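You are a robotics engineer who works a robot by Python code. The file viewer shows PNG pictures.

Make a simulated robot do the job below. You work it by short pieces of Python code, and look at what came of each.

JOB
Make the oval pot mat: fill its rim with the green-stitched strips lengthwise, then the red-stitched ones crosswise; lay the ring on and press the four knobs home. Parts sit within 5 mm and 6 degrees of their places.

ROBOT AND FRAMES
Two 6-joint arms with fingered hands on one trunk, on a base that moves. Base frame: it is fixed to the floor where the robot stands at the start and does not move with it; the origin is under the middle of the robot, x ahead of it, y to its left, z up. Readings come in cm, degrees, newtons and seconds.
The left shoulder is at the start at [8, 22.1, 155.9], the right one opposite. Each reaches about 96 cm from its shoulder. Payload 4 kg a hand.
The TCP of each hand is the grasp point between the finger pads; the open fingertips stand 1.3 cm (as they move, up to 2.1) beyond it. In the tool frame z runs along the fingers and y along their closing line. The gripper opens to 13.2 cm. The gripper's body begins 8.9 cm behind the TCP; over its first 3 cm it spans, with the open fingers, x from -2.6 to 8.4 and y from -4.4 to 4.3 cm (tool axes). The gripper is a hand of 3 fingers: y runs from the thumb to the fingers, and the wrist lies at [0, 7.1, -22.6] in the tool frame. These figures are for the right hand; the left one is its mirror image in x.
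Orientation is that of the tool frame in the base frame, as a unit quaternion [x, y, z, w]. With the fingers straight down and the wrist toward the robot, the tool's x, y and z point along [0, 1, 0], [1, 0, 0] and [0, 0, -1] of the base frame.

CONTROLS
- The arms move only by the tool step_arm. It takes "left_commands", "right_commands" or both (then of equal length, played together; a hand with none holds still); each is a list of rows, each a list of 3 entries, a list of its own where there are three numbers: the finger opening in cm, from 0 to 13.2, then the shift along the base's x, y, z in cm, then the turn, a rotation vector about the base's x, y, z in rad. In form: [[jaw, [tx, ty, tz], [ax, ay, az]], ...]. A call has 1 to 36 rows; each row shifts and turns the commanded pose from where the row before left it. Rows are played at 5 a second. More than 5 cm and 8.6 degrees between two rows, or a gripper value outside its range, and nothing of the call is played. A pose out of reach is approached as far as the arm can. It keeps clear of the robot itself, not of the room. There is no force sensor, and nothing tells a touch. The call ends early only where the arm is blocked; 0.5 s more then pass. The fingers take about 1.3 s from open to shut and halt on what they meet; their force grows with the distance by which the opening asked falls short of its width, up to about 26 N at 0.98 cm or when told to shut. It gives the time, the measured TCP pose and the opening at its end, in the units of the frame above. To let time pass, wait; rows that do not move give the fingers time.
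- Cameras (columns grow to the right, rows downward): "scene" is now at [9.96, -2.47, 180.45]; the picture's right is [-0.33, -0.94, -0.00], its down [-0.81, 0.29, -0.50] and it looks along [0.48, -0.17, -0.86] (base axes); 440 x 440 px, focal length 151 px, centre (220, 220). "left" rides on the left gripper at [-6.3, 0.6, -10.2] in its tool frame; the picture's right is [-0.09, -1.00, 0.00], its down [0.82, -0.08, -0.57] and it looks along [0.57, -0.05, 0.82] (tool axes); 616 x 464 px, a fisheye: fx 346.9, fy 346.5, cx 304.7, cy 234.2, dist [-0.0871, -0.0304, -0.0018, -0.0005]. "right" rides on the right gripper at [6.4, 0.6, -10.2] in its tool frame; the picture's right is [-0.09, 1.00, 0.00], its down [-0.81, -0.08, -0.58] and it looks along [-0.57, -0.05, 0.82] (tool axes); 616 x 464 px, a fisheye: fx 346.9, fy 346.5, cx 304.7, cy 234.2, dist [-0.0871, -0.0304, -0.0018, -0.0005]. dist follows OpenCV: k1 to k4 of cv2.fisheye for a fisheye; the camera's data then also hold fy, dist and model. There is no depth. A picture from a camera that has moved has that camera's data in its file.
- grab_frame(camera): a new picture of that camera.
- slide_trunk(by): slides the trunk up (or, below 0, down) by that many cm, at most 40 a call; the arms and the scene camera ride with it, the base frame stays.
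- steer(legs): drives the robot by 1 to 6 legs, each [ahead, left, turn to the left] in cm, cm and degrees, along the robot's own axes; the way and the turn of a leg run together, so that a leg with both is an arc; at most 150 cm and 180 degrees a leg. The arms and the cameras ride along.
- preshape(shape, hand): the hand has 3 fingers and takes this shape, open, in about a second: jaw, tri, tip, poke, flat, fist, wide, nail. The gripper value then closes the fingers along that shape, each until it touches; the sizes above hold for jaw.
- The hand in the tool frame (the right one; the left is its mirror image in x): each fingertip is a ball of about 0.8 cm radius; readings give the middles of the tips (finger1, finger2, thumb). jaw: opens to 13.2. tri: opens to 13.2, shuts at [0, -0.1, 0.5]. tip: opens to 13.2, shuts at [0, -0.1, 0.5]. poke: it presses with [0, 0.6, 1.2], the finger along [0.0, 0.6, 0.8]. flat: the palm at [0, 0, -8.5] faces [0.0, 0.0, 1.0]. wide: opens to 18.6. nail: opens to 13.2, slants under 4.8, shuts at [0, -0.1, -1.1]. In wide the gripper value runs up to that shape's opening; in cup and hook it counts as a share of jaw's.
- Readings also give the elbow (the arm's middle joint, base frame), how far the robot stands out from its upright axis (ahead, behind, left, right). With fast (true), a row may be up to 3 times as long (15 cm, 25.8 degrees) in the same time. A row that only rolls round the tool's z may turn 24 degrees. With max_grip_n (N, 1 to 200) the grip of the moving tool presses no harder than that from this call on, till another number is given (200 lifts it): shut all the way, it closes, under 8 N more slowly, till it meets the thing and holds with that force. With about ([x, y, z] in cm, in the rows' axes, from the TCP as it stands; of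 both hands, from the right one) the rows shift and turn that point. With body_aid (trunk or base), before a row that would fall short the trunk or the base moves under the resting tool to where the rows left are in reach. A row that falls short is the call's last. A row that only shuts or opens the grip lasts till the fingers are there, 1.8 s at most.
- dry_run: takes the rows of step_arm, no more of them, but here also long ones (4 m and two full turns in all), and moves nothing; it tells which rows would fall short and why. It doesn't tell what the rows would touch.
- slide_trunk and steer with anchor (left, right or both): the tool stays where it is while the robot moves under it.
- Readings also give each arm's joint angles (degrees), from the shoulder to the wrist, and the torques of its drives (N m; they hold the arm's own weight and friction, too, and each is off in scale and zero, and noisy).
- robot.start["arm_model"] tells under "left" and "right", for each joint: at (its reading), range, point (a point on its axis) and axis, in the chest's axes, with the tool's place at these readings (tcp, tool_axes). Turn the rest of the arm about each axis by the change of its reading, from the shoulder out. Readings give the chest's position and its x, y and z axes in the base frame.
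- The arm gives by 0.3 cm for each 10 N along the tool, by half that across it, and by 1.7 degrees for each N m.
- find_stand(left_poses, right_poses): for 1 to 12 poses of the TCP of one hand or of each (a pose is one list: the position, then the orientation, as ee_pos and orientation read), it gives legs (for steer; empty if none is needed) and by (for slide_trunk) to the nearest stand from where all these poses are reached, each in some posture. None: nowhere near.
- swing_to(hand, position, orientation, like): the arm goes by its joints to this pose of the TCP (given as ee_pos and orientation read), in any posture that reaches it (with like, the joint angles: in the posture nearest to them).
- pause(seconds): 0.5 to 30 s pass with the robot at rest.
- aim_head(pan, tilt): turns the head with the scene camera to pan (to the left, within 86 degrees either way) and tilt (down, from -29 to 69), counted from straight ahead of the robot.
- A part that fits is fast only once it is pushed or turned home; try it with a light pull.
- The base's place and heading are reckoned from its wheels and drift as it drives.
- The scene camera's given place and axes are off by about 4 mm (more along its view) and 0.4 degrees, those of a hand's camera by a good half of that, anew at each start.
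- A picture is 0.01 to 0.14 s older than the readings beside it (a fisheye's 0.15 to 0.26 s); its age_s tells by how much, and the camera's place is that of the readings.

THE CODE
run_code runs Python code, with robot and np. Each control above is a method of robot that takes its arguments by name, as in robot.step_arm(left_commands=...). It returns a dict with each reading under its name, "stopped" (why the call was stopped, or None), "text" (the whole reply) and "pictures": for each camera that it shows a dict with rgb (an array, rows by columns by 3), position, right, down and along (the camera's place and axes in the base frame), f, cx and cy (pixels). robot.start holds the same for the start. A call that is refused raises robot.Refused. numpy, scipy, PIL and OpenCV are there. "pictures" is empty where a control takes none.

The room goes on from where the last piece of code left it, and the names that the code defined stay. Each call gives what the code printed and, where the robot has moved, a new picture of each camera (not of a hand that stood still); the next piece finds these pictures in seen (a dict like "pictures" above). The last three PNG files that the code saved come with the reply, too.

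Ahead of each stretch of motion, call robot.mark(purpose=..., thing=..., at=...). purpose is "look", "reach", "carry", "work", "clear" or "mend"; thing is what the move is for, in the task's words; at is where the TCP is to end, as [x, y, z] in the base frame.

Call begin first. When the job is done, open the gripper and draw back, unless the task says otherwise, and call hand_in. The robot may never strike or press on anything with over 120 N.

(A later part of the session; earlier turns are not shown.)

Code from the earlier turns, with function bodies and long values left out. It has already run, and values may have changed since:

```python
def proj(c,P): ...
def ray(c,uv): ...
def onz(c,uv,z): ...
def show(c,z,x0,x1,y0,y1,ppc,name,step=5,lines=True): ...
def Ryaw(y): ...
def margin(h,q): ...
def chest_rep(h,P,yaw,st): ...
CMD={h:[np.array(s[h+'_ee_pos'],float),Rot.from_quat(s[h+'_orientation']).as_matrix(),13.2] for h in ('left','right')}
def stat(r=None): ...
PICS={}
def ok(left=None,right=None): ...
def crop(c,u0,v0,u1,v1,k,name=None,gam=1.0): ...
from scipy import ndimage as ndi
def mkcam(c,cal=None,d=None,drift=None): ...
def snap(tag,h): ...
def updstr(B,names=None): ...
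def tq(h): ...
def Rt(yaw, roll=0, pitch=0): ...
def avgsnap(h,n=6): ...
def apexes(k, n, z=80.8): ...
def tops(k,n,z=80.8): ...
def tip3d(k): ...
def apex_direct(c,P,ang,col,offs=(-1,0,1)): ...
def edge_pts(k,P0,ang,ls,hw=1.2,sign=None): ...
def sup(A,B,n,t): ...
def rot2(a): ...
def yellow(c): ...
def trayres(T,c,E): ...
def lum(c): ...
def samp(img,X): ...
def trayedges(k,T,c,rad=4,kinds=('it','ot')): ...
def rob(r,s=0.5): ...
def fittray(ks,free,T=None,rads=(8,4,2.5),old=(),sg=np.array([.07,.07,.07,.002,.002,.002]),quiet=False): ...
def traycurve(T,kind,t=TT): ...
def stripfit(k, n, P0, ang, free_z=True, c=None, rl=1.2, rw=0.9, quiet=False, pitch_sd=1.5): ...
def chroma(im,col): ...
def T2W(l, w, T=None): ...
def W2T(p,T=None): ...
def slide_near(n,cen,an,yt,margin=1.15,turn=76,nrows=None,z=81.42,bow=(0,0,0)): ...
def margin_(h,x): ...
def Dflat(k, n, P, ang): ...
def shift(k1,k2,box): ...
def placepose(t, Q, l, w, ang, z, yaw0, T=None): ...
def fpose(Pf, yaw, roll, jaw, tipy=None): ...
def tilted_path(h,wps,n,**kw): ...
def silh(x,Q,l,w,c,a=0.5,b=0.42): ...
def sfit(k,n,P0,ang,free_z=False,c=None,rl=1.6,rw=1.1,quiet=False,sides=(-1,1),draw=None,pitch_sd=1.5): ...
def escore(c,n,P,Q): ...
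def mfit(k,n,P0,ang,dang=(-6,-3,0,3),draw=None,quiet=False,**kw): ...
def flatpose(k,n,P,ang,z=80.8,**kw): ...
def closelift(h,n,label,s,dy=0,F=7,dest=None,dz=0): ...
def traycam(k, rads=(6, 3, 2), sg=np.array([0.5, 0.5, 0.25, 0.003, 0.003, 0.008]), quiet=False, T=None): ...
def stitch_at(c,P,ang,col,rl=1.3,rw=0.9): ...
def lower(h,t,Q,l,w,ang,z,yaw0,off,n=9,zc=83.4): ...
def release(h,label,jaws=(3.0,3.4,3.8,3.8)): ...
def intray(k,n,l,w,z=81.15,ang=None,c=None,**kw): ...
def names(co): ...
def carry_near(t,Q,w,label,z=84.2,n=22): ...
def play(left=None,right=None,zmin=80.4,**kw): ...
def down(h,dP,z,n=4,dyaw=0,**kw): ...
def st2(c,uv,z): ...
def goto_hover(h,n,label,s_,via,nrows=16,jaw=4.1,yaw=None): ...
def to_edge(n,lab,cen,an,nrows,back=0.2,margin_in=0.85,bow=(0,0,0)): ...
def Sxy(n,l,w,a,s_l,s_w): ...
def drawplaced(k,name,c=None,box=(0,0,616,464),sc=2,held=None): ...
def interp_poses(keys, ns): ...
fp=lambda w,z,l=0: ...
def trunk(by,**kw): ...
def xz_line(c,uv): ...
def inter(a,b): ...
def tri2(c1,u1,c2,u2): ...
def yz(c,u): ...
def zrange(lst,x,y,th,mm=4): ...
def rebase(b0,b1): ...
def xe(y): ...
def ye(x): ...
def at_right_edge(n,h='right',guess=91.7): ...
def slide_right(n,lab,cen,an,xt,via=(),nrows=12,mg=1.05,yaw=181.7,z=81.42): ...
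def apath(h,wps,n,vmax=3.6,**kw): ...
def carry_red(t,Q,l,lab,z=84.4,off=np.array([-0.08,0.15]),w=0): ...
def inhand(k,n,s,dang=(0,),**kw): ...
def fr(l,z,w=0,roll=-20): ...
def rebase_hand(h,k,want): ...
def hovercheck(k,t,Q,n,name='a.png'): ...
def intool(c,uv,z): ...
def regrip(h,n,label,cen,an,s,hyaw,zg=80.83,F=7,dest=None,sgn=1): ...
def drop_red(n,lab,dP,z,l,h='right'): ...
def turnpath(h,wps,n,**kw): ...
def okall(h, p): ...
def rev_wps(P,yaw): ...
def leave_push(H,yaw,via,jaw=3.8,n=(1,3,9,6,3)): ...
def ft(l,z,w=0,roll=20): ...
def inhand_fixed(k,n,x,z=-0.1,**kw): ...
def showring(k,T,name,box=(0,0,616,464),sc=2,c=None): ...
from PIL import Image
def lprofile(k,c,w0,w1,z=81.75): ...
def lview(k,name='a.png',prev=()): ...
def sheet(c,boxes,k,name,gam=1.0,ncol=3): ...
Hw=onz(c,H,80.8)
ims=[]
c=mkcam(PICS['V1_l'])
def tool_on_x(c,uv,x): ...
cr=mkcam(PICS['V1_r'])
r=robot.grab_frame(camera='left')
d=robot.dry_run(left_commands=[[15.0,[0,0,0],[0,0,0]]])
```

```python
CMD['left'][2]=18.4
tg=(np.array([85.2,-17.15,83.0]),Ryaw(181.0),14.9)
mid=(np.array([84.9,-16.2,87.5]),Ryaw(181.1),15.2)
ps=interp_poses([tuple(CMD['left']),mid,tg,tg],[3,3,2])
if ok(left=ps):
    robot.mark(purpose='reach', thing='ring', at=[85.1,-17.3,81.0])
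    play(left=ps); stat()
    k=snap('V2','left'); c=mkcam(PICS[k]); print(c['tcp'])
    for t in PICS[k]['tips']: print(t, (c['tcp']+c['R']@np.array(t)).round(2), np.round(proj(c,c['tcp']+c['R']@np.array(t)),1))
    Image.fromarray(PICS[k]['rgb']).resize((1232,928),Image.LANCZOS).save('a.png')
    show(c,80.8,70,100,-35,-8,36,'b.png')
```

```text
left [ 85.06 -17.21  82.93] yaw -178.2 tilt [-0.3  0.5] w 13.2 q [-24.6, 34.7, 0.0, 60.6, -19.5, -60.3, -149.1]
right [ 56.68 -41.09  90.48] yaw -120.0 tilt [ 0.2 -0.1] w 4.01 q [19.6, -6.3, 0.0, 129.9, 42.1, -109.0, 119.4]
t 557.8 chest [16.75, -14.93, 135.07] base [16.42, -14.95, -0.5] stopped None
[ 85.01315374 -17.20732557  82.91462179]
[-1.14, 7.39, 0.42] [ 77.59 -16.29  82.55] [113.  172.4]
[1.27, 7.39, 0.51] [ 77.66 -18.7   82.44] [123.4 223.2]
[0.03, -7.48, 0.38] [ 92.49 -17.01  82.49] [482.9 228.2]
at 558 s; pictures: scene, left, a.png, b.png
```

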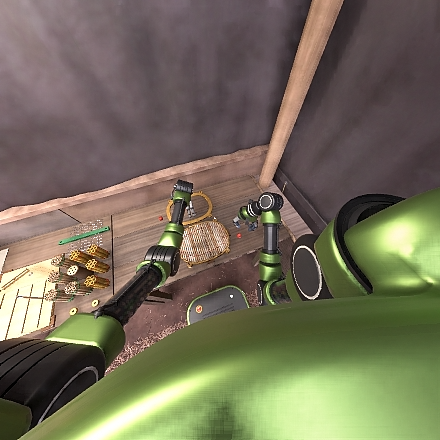

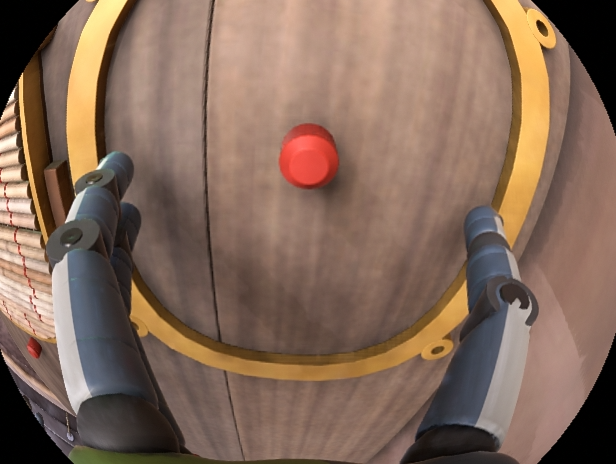

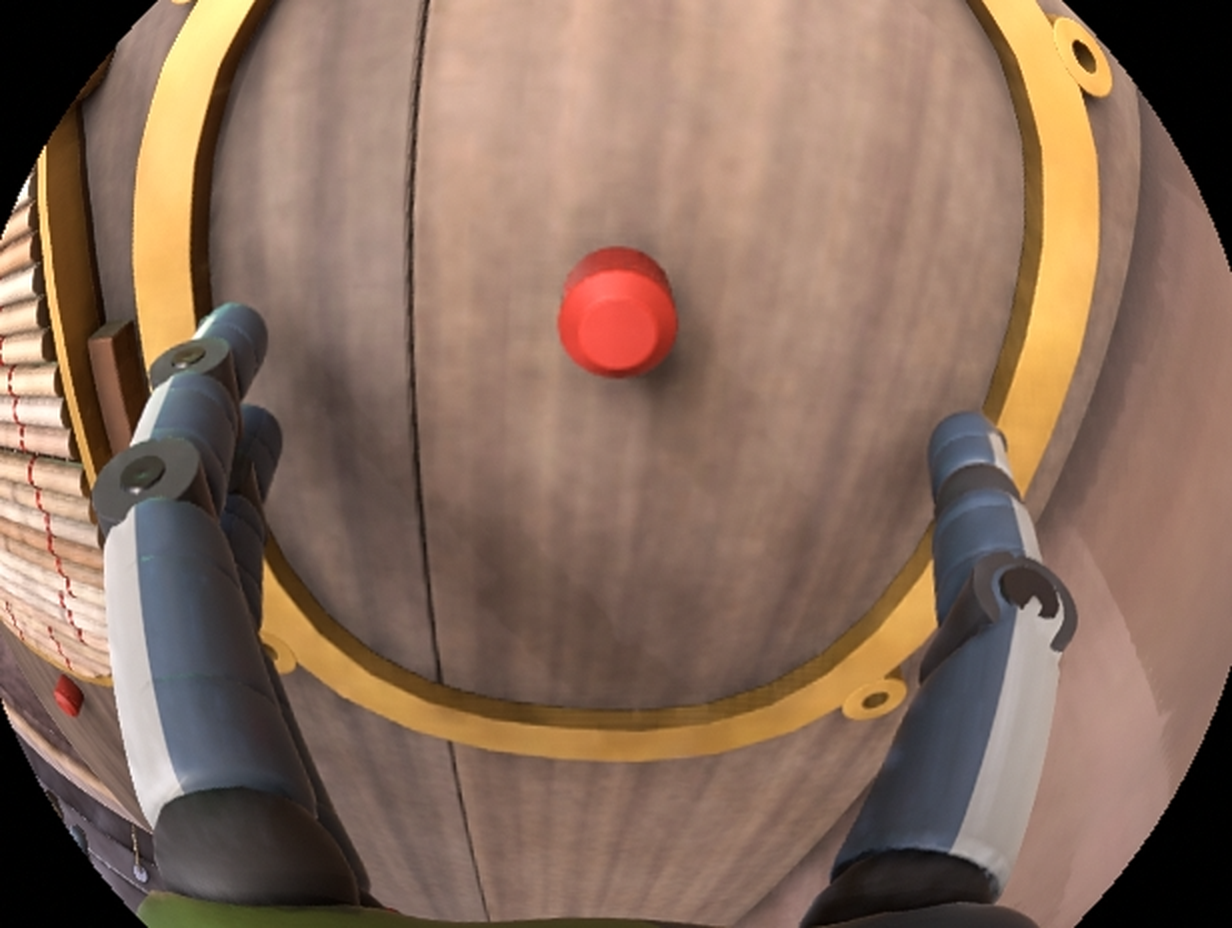

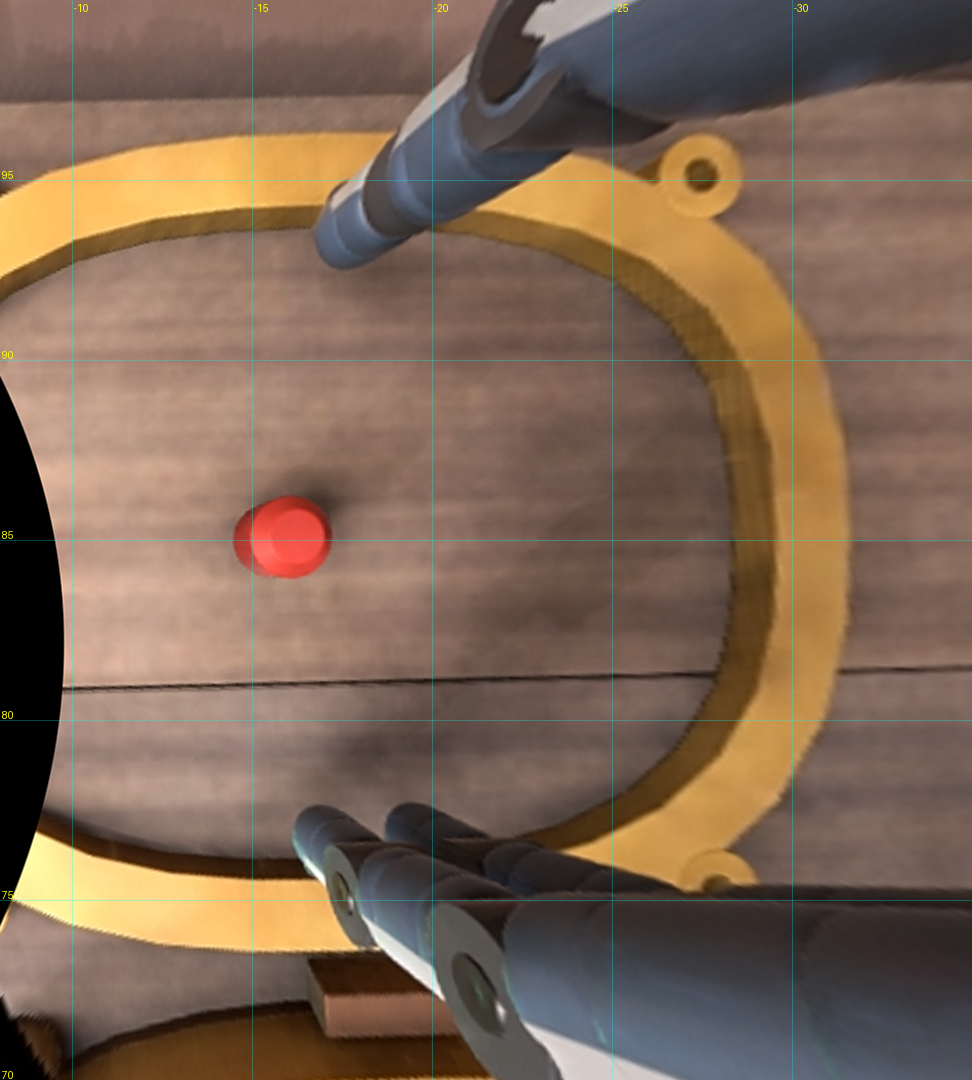

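```python
print(CMD['left'][2])
c=mkcam(PICS['V2_l'])
for h in Hw:
    print(np.round(proj(c,h),1), np.round(proj(c,h+[0,0,1.9]),1))
```

```text
13.2
[102.4 -17.9] [ 83.9 -13.9]
[543.  28.] [562.9  36.1]
[132.7 326.2] [124.3 348.2]
[438.7 350.5] [444.7 373.1]
at 558 s; pictures: none, as the robot has not moved
```

```python
def ip(keys,ns):
    ps=interp_poses([(k[0],k[1],k[2]/2) for k in keys],ns)
    return [(P,R,j*2) for P,R,j in ps]
tg=(np.array([85.1,-16.3,81.3]),Rt(180.7,0.4,0),14.8)
mid=(np.array([85.1,-16.4,82.2]),Rt(180.7,0.3,0),14.6)
ps=ip([tuple(CMD['left']),mid,tg,tg],[2,2,2])
play(left=ps); stat()
def tipsw(k):
    c=mkcam(PICS[k]); return np.array([c['tcp']+c['R']@np.array(t) for t in PICS[k]['tips']])
k=snap('V3','left'); c=mkcam(PICS[k]); print(c['tcp'], PICS[k]['tips']); print(tipsw(k).round(2)); print(tq('left'))
Image.fromarray(PICS[k]['rgb']).resize((1232,928),Image.LANCZOS).save('a.png')
```

```text
left [ 84.97 -16.22  81.39] yaw -178.7 tilt [-1.1  0.7] w 14.85 q [-23.8, 34.5, 0.0, 58.3, -19.0, -58.2, -149.8]
right [ 56.69 -41.09  90.48] yaw -120.0 tilt [ 0.2 -0.1] w 4.01 q [19.6, -6.3, 0.0, 129.9, 42.1, -109.0, 119.4]
t 559.2 chest [16.77, -14.93, 135.07] base [16.42, -14.95, -0.5] stopped None
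[ 84.98169302 -16.29268837  81.37228632] [[-1.19, 8.21, 0.19], [1.16, 8.16, 0.04], [0.02, -8.35, -0.1]]
[[ 76.75 -15.28  81.34]
 [ 76.85 -17.63  81.46]
 [ 93.33 -16.13  81.32]]
left cmd [ 85.1 -16.3  81.3] meas [84.97, -16.22, 81.39] tilt [-1.1  0.7] w 14.85 tips [[-1.19, 8.21, 0.19], [1.16, 8.16, 0.04], [0.02, -8.35, -0.1]] tq [-1.01, 21.8, 0.49, 6.94, -0.15, 0.33, 0.06] t 559.2
None
at 559 s; pictures: scene, left, a.png
```

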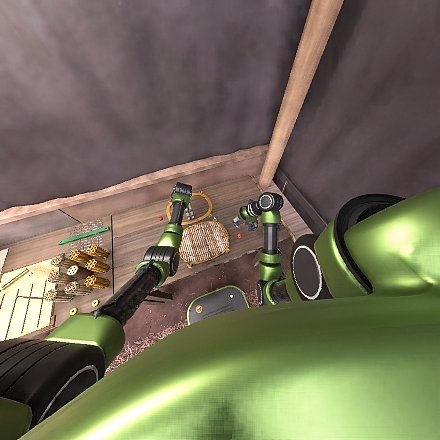

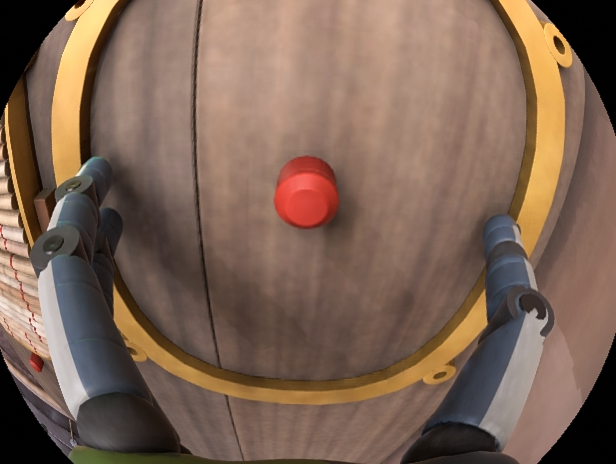

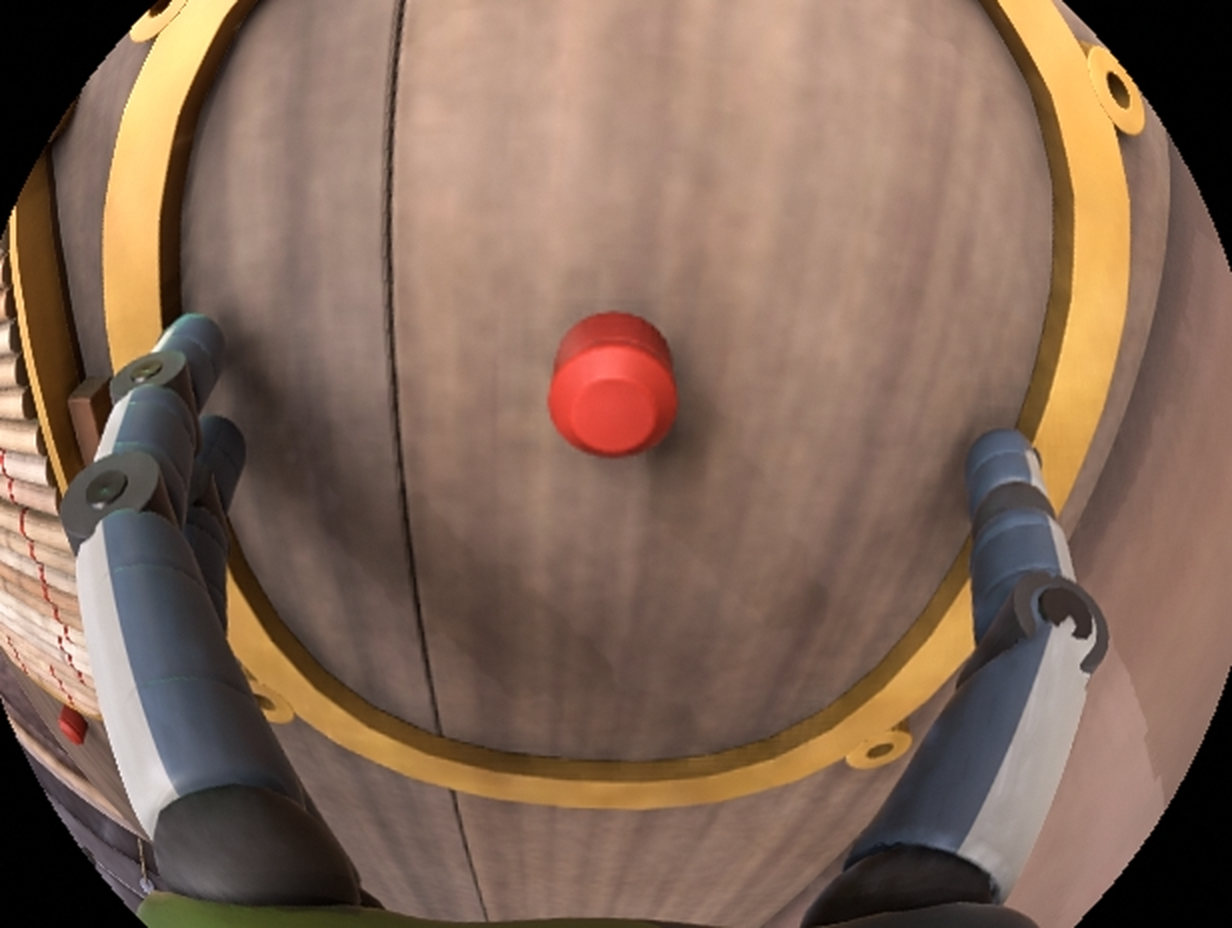

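```python
for z in (80.6,80.8,81.0):
    h=onz(c,np.array([(559.5,45),(439.3,374.6)]),z); print(z,h.round(2),np.linalg.norm(h[0]-h[1]).round(2))
tg=(np.array([85.08,-16.3,80.68]),Rt(180.7,0.3,0),15.15)
ps=ip([tuple(CMD['left']),tg,tg],[3,2])
play(left=ps)
k=snap('V4','left'); c=mkcam(PICS[k]); print(c['tcp']); print(tipsw(k).round(2)); tq('left')
Image.fromarray(PICS[k]['rgb']).resize((1232,928),Image.LANCZOS).save('a.png')
```

```text
80.6 [[ 94.85  -6.42  80.6 ]
 [ 95.21 -27.51  80.6 ]] 21.09
80.8 [[ 94.66  -6.49  80.8 ]
 [ 95.01 -27.19  80.8 ]] 20.71
81.0 [[ 94.47  -6.56  81.  ]
 [ 94.82 -26.88  81.  ]] 20.32
[ 84.98974791 -16.28235744  80.67706963]
[[ 76.65 -15.22  80.8 ]
 [ 76.65 -17.72  80.78]
 [ 93.44 -16.03  80.85]]
left cmd [ 85.08 -16.3   80.68] meas [85.13, -16.23, 80.65] tilt [-0.5  0.5] w 15.53 tips [[-1.25, 8.31, -0.04], [1.25, 8.37, -0.04], [-0.06, -8.45, -0.25]] tq [-1.57, 20.82, 0.39, 6.09, -0.01, 0.11, -0.04] t 560.8
at 561 s; pictures: scene, left, a.png
```

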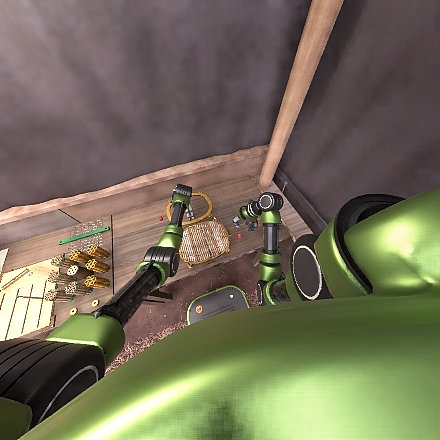

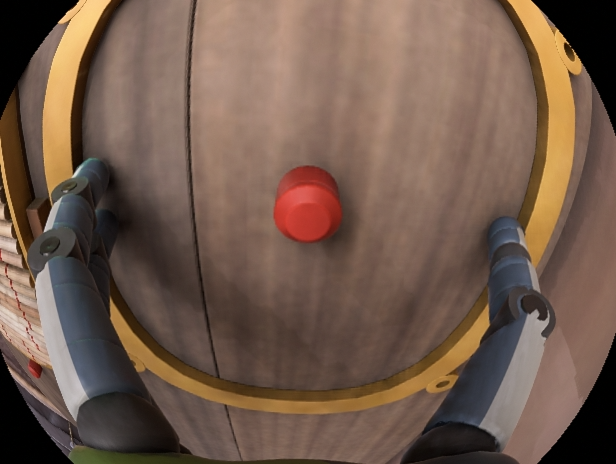

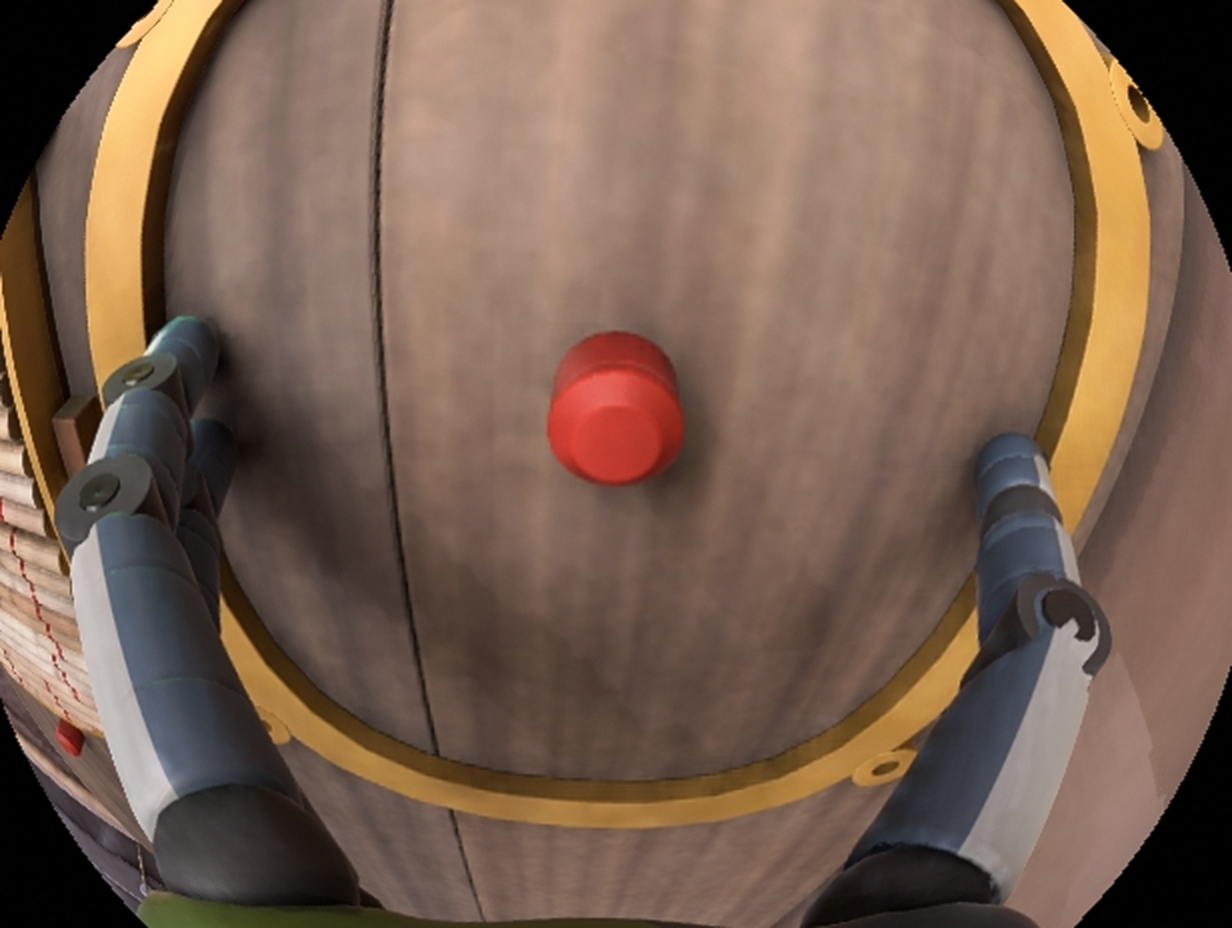

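```python
tg=(np.array([85.08,-16.3,80.48]),Rt(180.7,0.3,0),16.15)
ps=ip([tuple(CMD['left']),tg,tg],[3,3])
play(left=ps,max_grip_n=200)
k=snap('V5','left'); c=mkcam(PICS[k]); print(c['tcp']); print(tipsw(k).round(2)); tq('left')
Image.fromarray(PICS[k]['rgb']).resize((1232,928),Image.LANCZOS).save('a.png')
```

```text
[ 85.07667686 -16.3181804   80.55301573]
[[ 76.57 -15.24  80.78]
 [ 76.49 -17.83  80.83]
 [ 93.59 -16.1   80.71]]
left cmd [ 85.08 -16.3   80.48] meas [85.12, -16.31, 80.51] tilt [-0.3  0.5] w 16.1 tips [[-1.26, 8.48, -0.16], [1.32, 8.62, -0.23], [-0.04, -8.51, -0.22]] tq [-0.63, 19.77, 0.12, 5.38, -0.12, -0.07, -0.13] t 563.1
at 563 s; pictures: scene, left, a.png
```

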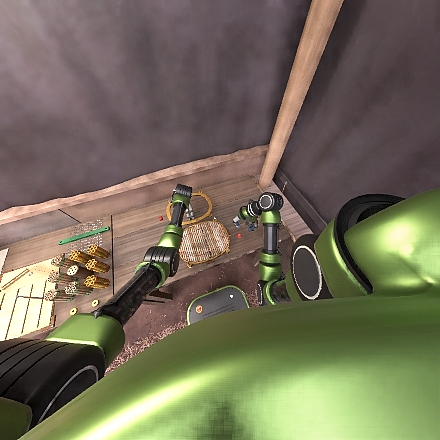

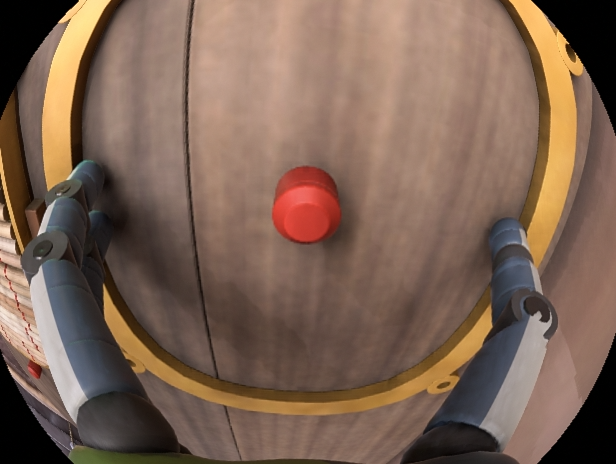

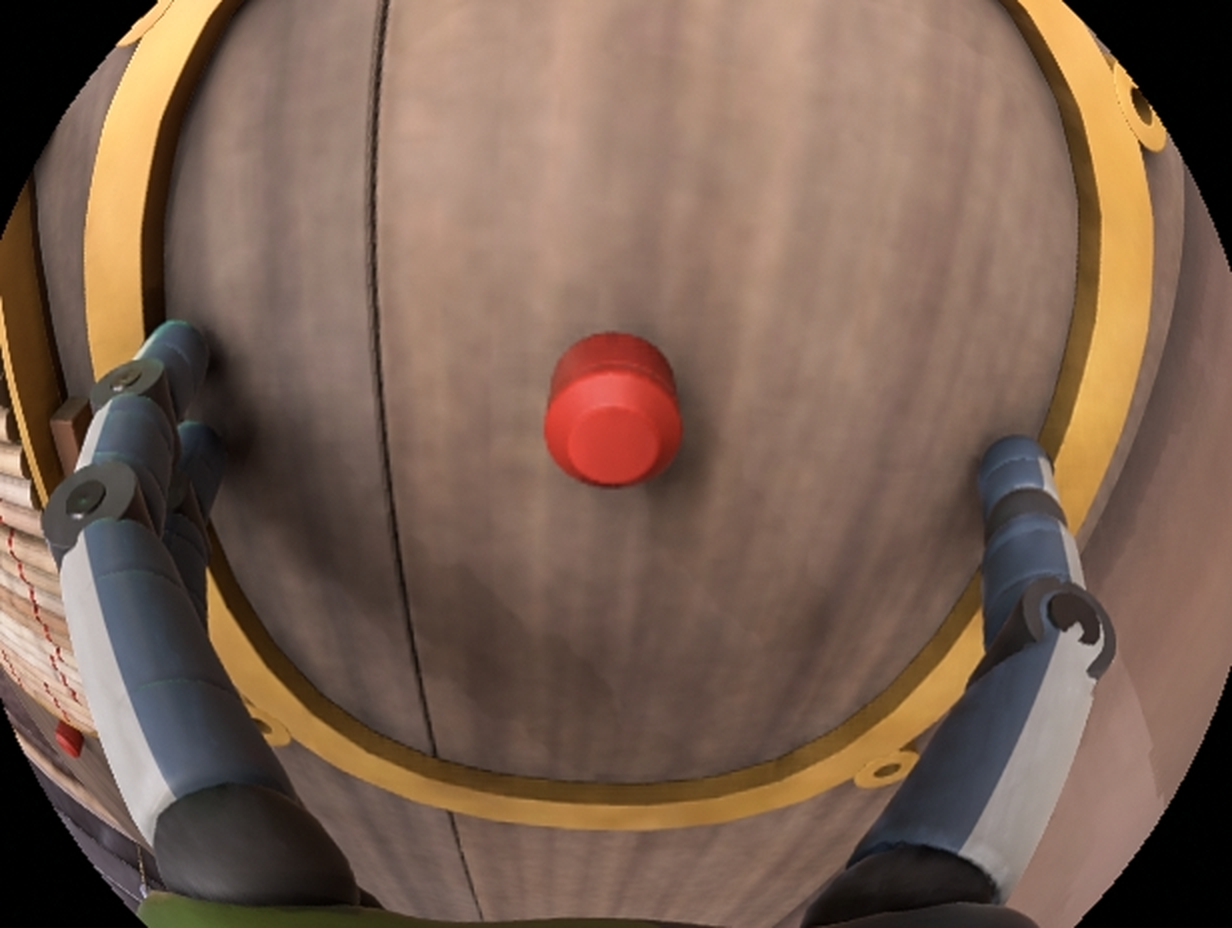

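```python
robot.mark(purpose='carry', thing='ring', at=[60.1,-18.5,83.0])
P0=CMD['left'][0].copy(); Rr=CMD['left'][1]
ps=ip([tuple(CMD['left']),(P0,Rr,16.8),(P0,Rr,16.8),(P0+[0,0,1.5],Rr,16.8),(P0+[0,0,1.5],Rr,16.8)],[2,1,4,1])
play(left=ps)
k=snap('V6','left'); c=mkcam(PICS[k]); print(c['tcp']); print(tipsw(k).round(2)); tq('left')
Image.fromarray(PICS[k]['rgb']).resize((1232,928),Image.LANCZOS).save('a.png')
```

```text
[ 85.0446393  -16.23015028  81.95478797]
[[ 76.07 -15.17  82.33]
 [ 76.11 -17.69  82.23]
 [ 93.02 -16.09  82.24]]
left cmd [ 85.08 -16.3   81.98] meas [85.08, -16.21, 81.95] tilt [-0.7  0.5] w 11.97 tips [[-1.26, 8.95, -0.26], [1.26, 8.97, -0.18], [0.03, -7.97, -0.38]] tq [-1.43, 21.34, 0.77, 7.27, -0.19, 0.38, 0.01] t 570.5
at 571 s; pictures: scene, left, a.png
```

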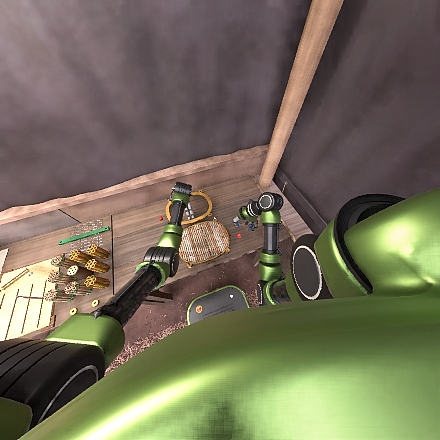

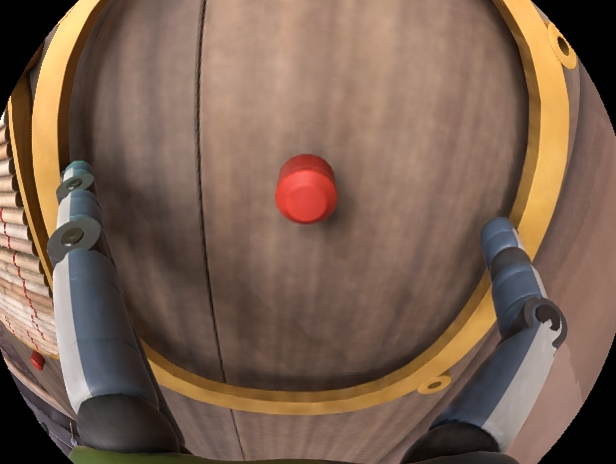

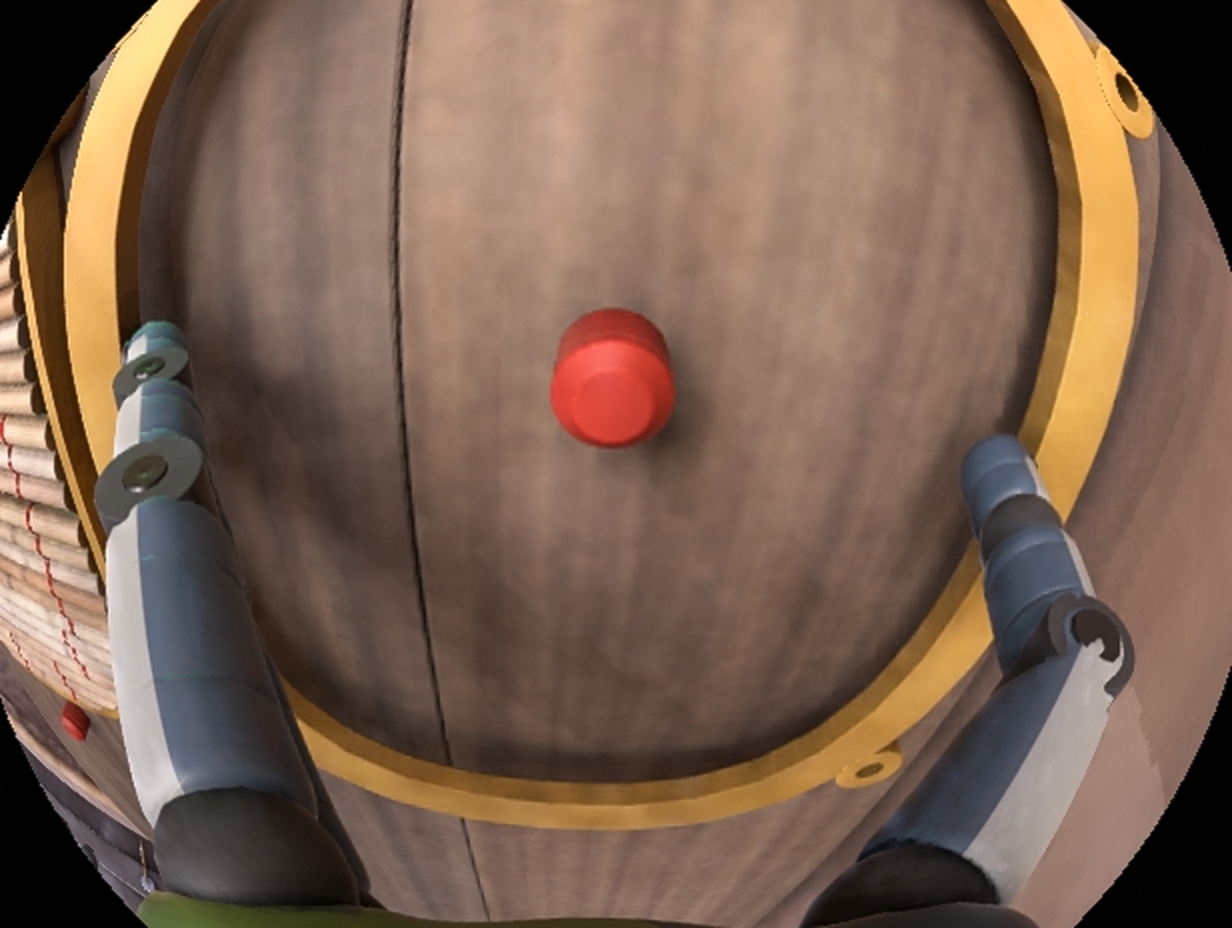

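```python
a=PICS['V6_l']['rgb']
r=robot.grab_frame(camera='left'); b=r['pictures']['left']['rgb']
d=robot.dry_run(left_commands=[[16.8,[0,0,0],[0,0,0]]]); print(d['text'])
diff=np.abs(a.astype(int)-b.astype(int)).max(2).clip(0,63)*4
Image.fromarray(np.hstack([b,np.dstack([diff]*3).astype(np.uint8)])).save('a.png')
r=robot.grab_frame(camera='right'); Image.fromarray(r['pictures']['right']['rgb']).resize((1232,928),Image.LANCZOS).save('b.png')
```

```text
every row is in reach
left fingertips at the last pose, as now bent (base frame): [[76.7, -15.3, 81.8], [76.7, -17.7, 81.8], [93.7, -16.1, 81.9]]
at 573 s; pictures: scene, a.png, b.png
```

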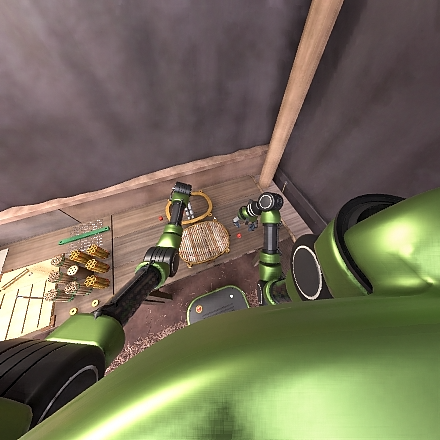

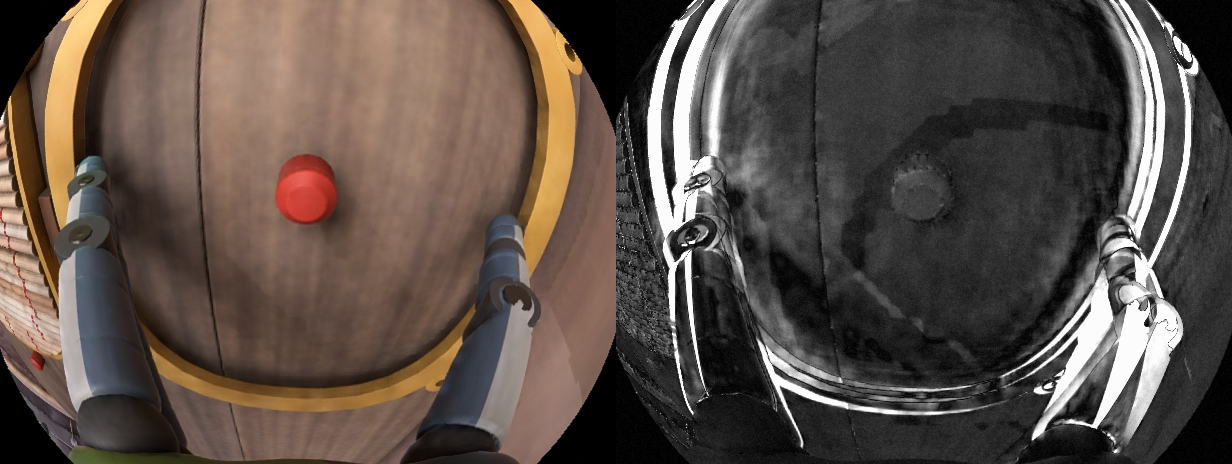

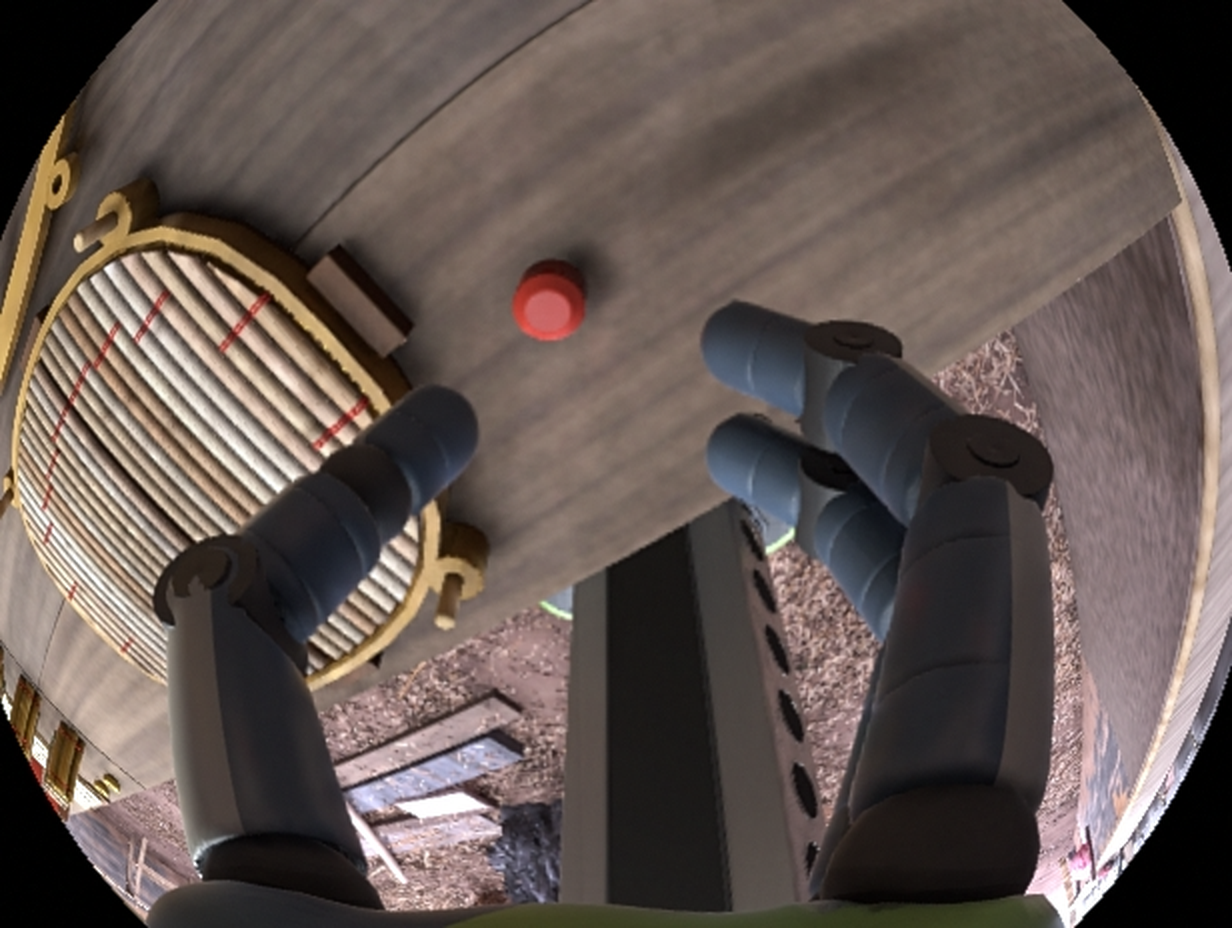

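```python
robot.mark(purpose='mend', thing='ring', at=[85.08,-16.3,82.5])
P0=CMD['left'][0].copy(); Rr=CMD['left'][1]; P1=np.array([85.08,-16.3,80.8])
ps=ip([tuple(CMD['left']),(P1,Rr,16.8),(P1,Rr,16.8),(P1+[0,0,0.5],Rr,13.6),(P1+[0,0,2.2],Rr,12.5),(P1+[0,0,2.2],Rr,12.5)],[3,1,3,2,1])
play(left=ps)
k=snap('V7','left'); c=mkcam(PICS[k]); print(c['tcp']); print(tipsw(k).round(2)); tq('left')
Image.fromarray(PICS[k]['rgb']).resize((1232,928),Image.LANCZOS).save('a.png')
show(c,80.68,70,100,-35,-3,36,'b.png')
```

```text
[ 85.01742997 -16.36899076  83.03730503]
[[ 77.97 -15.37  82.59]
 [ 78.01 -17.65  82.51]
 [ 92.08 -16.26  82.38]]
left cmd [ 85.08 -16.3   83.  ] meas [85.05, -16.34, 83.01] tilt [-0.7  0.5] w 12.56 tips [[-1.15, 7.02, 0.53], [1.13, 7.03, 0.6], [0.05, -7.07, 0.58]] tq [-0.76, 21.64, 0.4, 6.64, -0.17, 0.21, 0.01] t 581.1
at 581 s; pictures: scene, left, a.png, b.png
```

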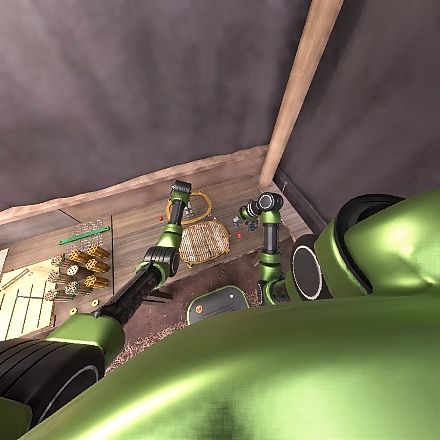

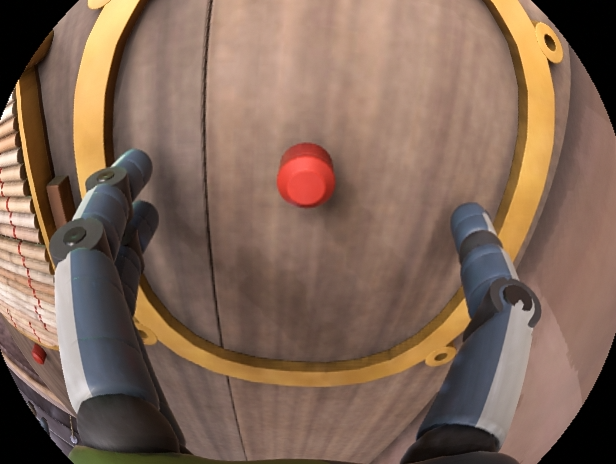

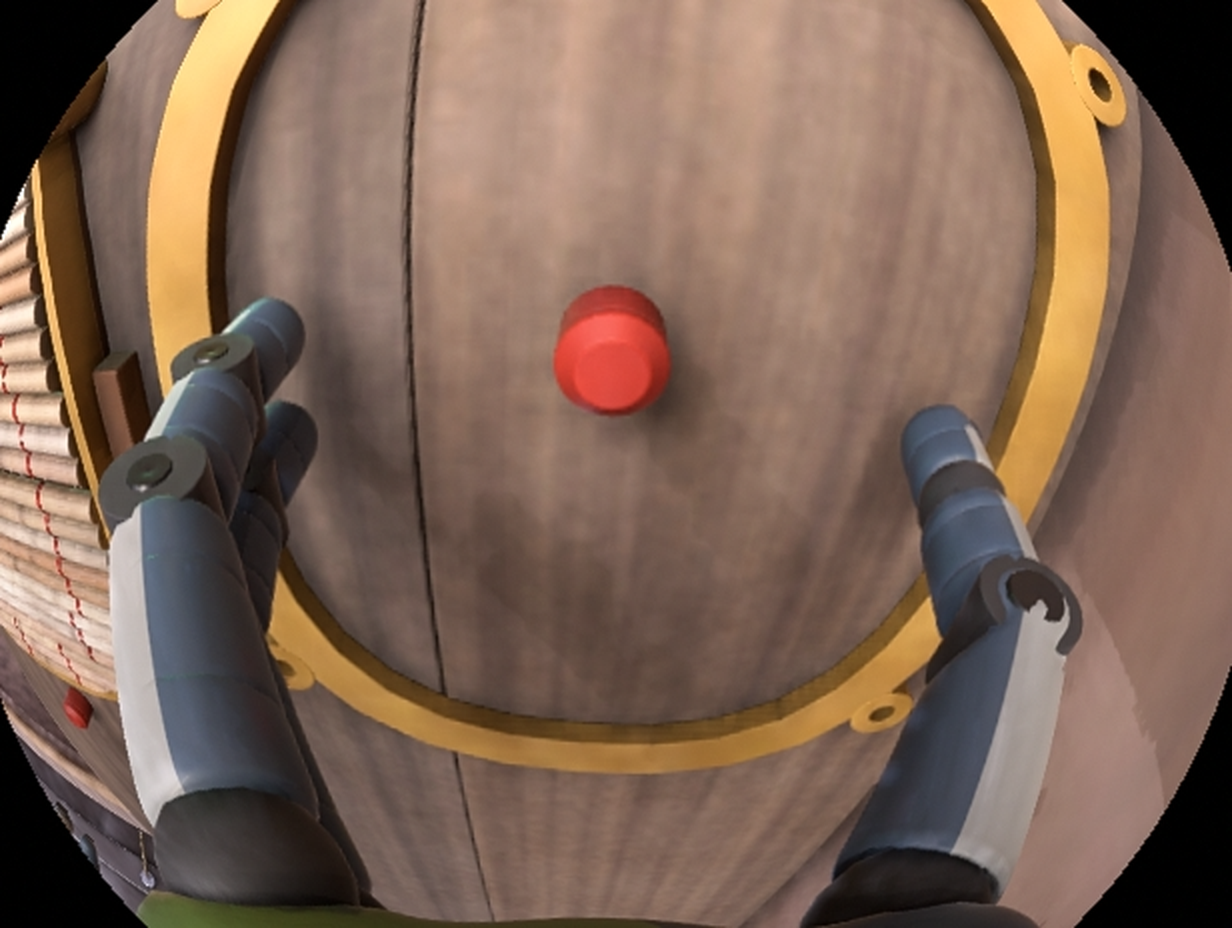

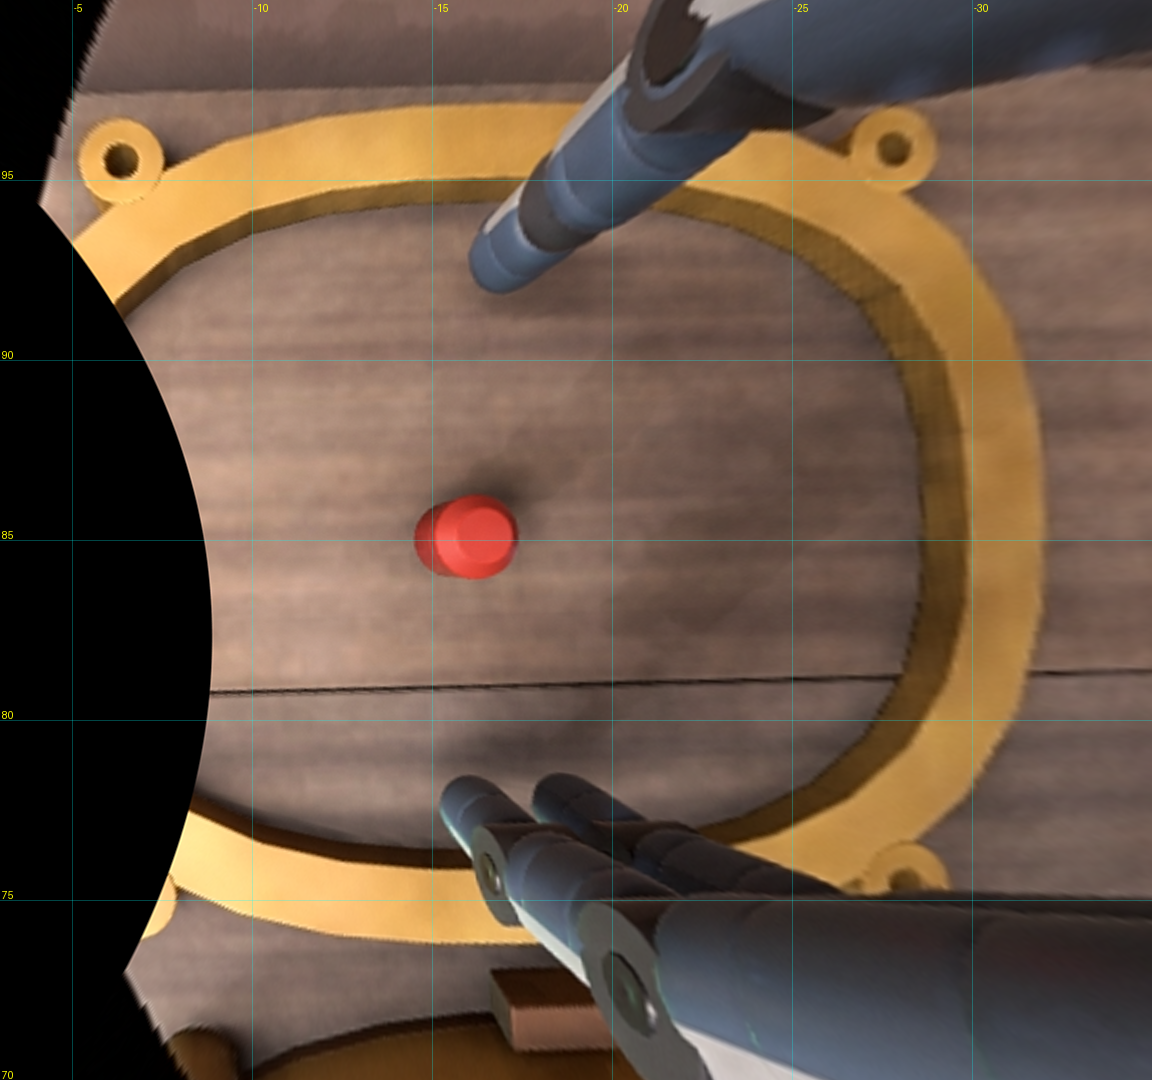

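```python
# band outline from the good overhead picture
c1=mkcam(PICS['V1_l']); RC=Hw.mean(0)[:2]; ra=np.radians(91.36)
def R2W(p,C=RC,a=91.36):
    t=np.radians(a-90); Q=np.array([[np.cos(t),-np.sin(t)],[np.sin(t),np.cos(t)]]); return np.asarray(p)@Q.T+np.asarray(C)[:2]
im=c1['rgb'].astype(np.float32); yel=im[...,0]-im[...,2]
angs=np.arange(0,360,2.0); inn=[];out_=[]
for a_ in angs:
    rr=np.arange(8,16.5,0.01); d=np.array([np.cos(np.radians(a_)),np.sin(np.radians(a_))])
    Wp=R2W(rr[:,None]*d); uv=proj(c1,np.c_[Wp,np.full(len(rr),80.8)])
    v=ndi.map_coordinates(im[...,0],[uv[:,1],uv[:,0]],order=1); y=ndi.map_coordinates(yel,[uv[:,1],uv[:,0]],order=1)
    m=np.where(y>60)[0]; mid=(m[0]+m[-1])//2 if m[-1]-m[0]<330 else m[0]+130
    g=np.gradient(ndi.gaussian_filter1d(v,4)); gy=np.gradient(ndi.gaussian_filter1d(y,4))
    inn.append(rr[mid-150+np.argmax(g[mid-150:mid])] if mid>150 else rr[np.argmax(g[:mid])]); out_.append(rr[mid+np.argmin(gy[mid:mid+170])])
inn=np.array(inn); out_=np.array(out_)
for a_ in range(56,92,2):
    i=int(a_/2); ids=[i,(90-i)%180,(90+i)%180,(180-i)%180]
    print(a_, inn[ids].round(2), out_[ids].round(2))
```

```text
56 [12.14 12.13 12.14 12.11] [14.22 14.2  14.25 14.17]
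58 [12.26 12.27 12.27 12.21] [14.37 14.35 14.37 14.35]
60 [12.39 12.38 12.36 12.34] [14.37 14.38 14.38 14.41]
62 [12.41 12.39 12.37 12.38] [14.42 14.41 14.37 14.39]
64 [12.45 12.42 12.44 12.4 ] [14.45 14.45 14.46 14.46]
66 [12.5  12.49 12.51 12.39] [14.51 14.5  14.53 14.46]
68 [12.56 10.49 12.52 12.52] [14.59 10.85 14.57 14.59]
70 [12.58  8.36 12.63 12.57] [14.62 11.55 14.63 14.61]
72 [12.55  9.81 12.47 12.46] [14.58 12.14 14.54 14.5 ]
74 [12.54  9.95 12.53 11.77] [14.54 12.11 14.52 14.53]
76 [12.52 12.47 12.51 12.57] [14.54 13.62 14.54 14.57]
78 [10.32 12.52 12.49 12.52] [11.98 15.27 14.55 14.53]
80 [10.41 12.51 12.51 12.47] [12.11 15.23 14.56 14.48]
82 [12.48  8.74 12.39 12.45] [14.49 10.79 14.44 14.45]
84 [12.43 10.3  12.41 12.44] [14.46 12.05 14.46 14.44]
86 [12.43 12.42 12.38 12.45] [14.43 14.45 14.47 14.44]
88 [12.43 12.43 12.4  12.47] [14.44 14.43 14.41 14.46]
90 [12.43 12.43 12.48 12.48] [14.47 14.47 14.5  14.5 ]
at 581 s; pictures: none, as the robot has not moved
```

```python
RC=np.array([85.45,-17.3]); TC=np.array([60.1,-19.6])
for loc,da in (((4.65,12.79),22.5),((3.5,13.06),12.6),((0,13.47),0)):
    loc=np.array(loc)
    for z in (135,138,142,147):
        L=[('left',tuple(np.r_[R2W(loc,RC),81.2].round(1)),271.4-da),('left',tuple(np.r_[R2W(loc,TC),86.5].round(1)),272.5-da),('right',tuple(np.r_[R2W(-loc,RC),81.2].round(1)),271.4-da),('right',tuple(np.r_[R2W(-loc,TC),86.5].round(1)),272.5-da)]
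        s=''
        for h,P,yaw in L:
            q,Ln=chest_rep(h,P,yaw,(16.75,-14.9,z,-0.3))
            s+=' | '+('far %.1f'%Ln if q is None else 'L%.1f m%.0f q6 %d'%(Ln,margin(h,q),q[5]))
        print(da,z,s)
```

```text
22.5 135  | far 72.6 | L50.1 m1 q6 -113 | L62.8 m32 q6 -82 | L39.2 m15 q6 -100
22.5 138  | far 73.9 | L51.8 m5 q6 -110 | L64.3 m37 q6 -78 | L41.2 m19 q6 -96
22.5 142  | far 75.8 | L54.1 m10 q6 -105 | L66.5 m42 q6 -72 | L44.1 m24 q6 -90
22.5 147  | far 78.5 | L57.3 m16 q6 -98 | L69.5 m41 q6 -64 | L48.0 m31 q6 -84
12.6 135  | far 72.6 | L50.2 m-5 q6 -119 | L64.8 m28 q6 -86 | L40.9 m8 q6 -106
12.6 138  | far 73.9 | L51.9 m-1 q6 -116 | L66.3 m32 q6 -82 | L42.9 m12 q6 -102
12.6 142  | far 75.8 | L54.2 m3 q6 -111 | L68.5 m38 q6 -76 | L45.7 m17 q6 -97
12.6 147  | far 78.5 | L57.4 m10 q6 -105 | L71.4 m26 q6 -66 | L49.4 m24 q6 -91
0 135  | L70.8 m20 q6 -94 | L48.7 m-14 q6 -129 | L69.3 m26 q6 -88 | L45.0 m1 q6 -114
0 138  | far 72.2 | L50.3 m-11 q6 -125 | L70.7 m32 q6 -83 | L46.8 m4 q6 -110
0 142  | far 74.2 | L52.7 m-6 q6 -120 | far 72.7 | L49.4 m9 q6 -105
0 147  | far 76.9 | L56.0 m1 q6 -114 | far 75.5 | L52.8 m16 q6 -99
at 581 s; pictures: none, as the robot has not moved
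```

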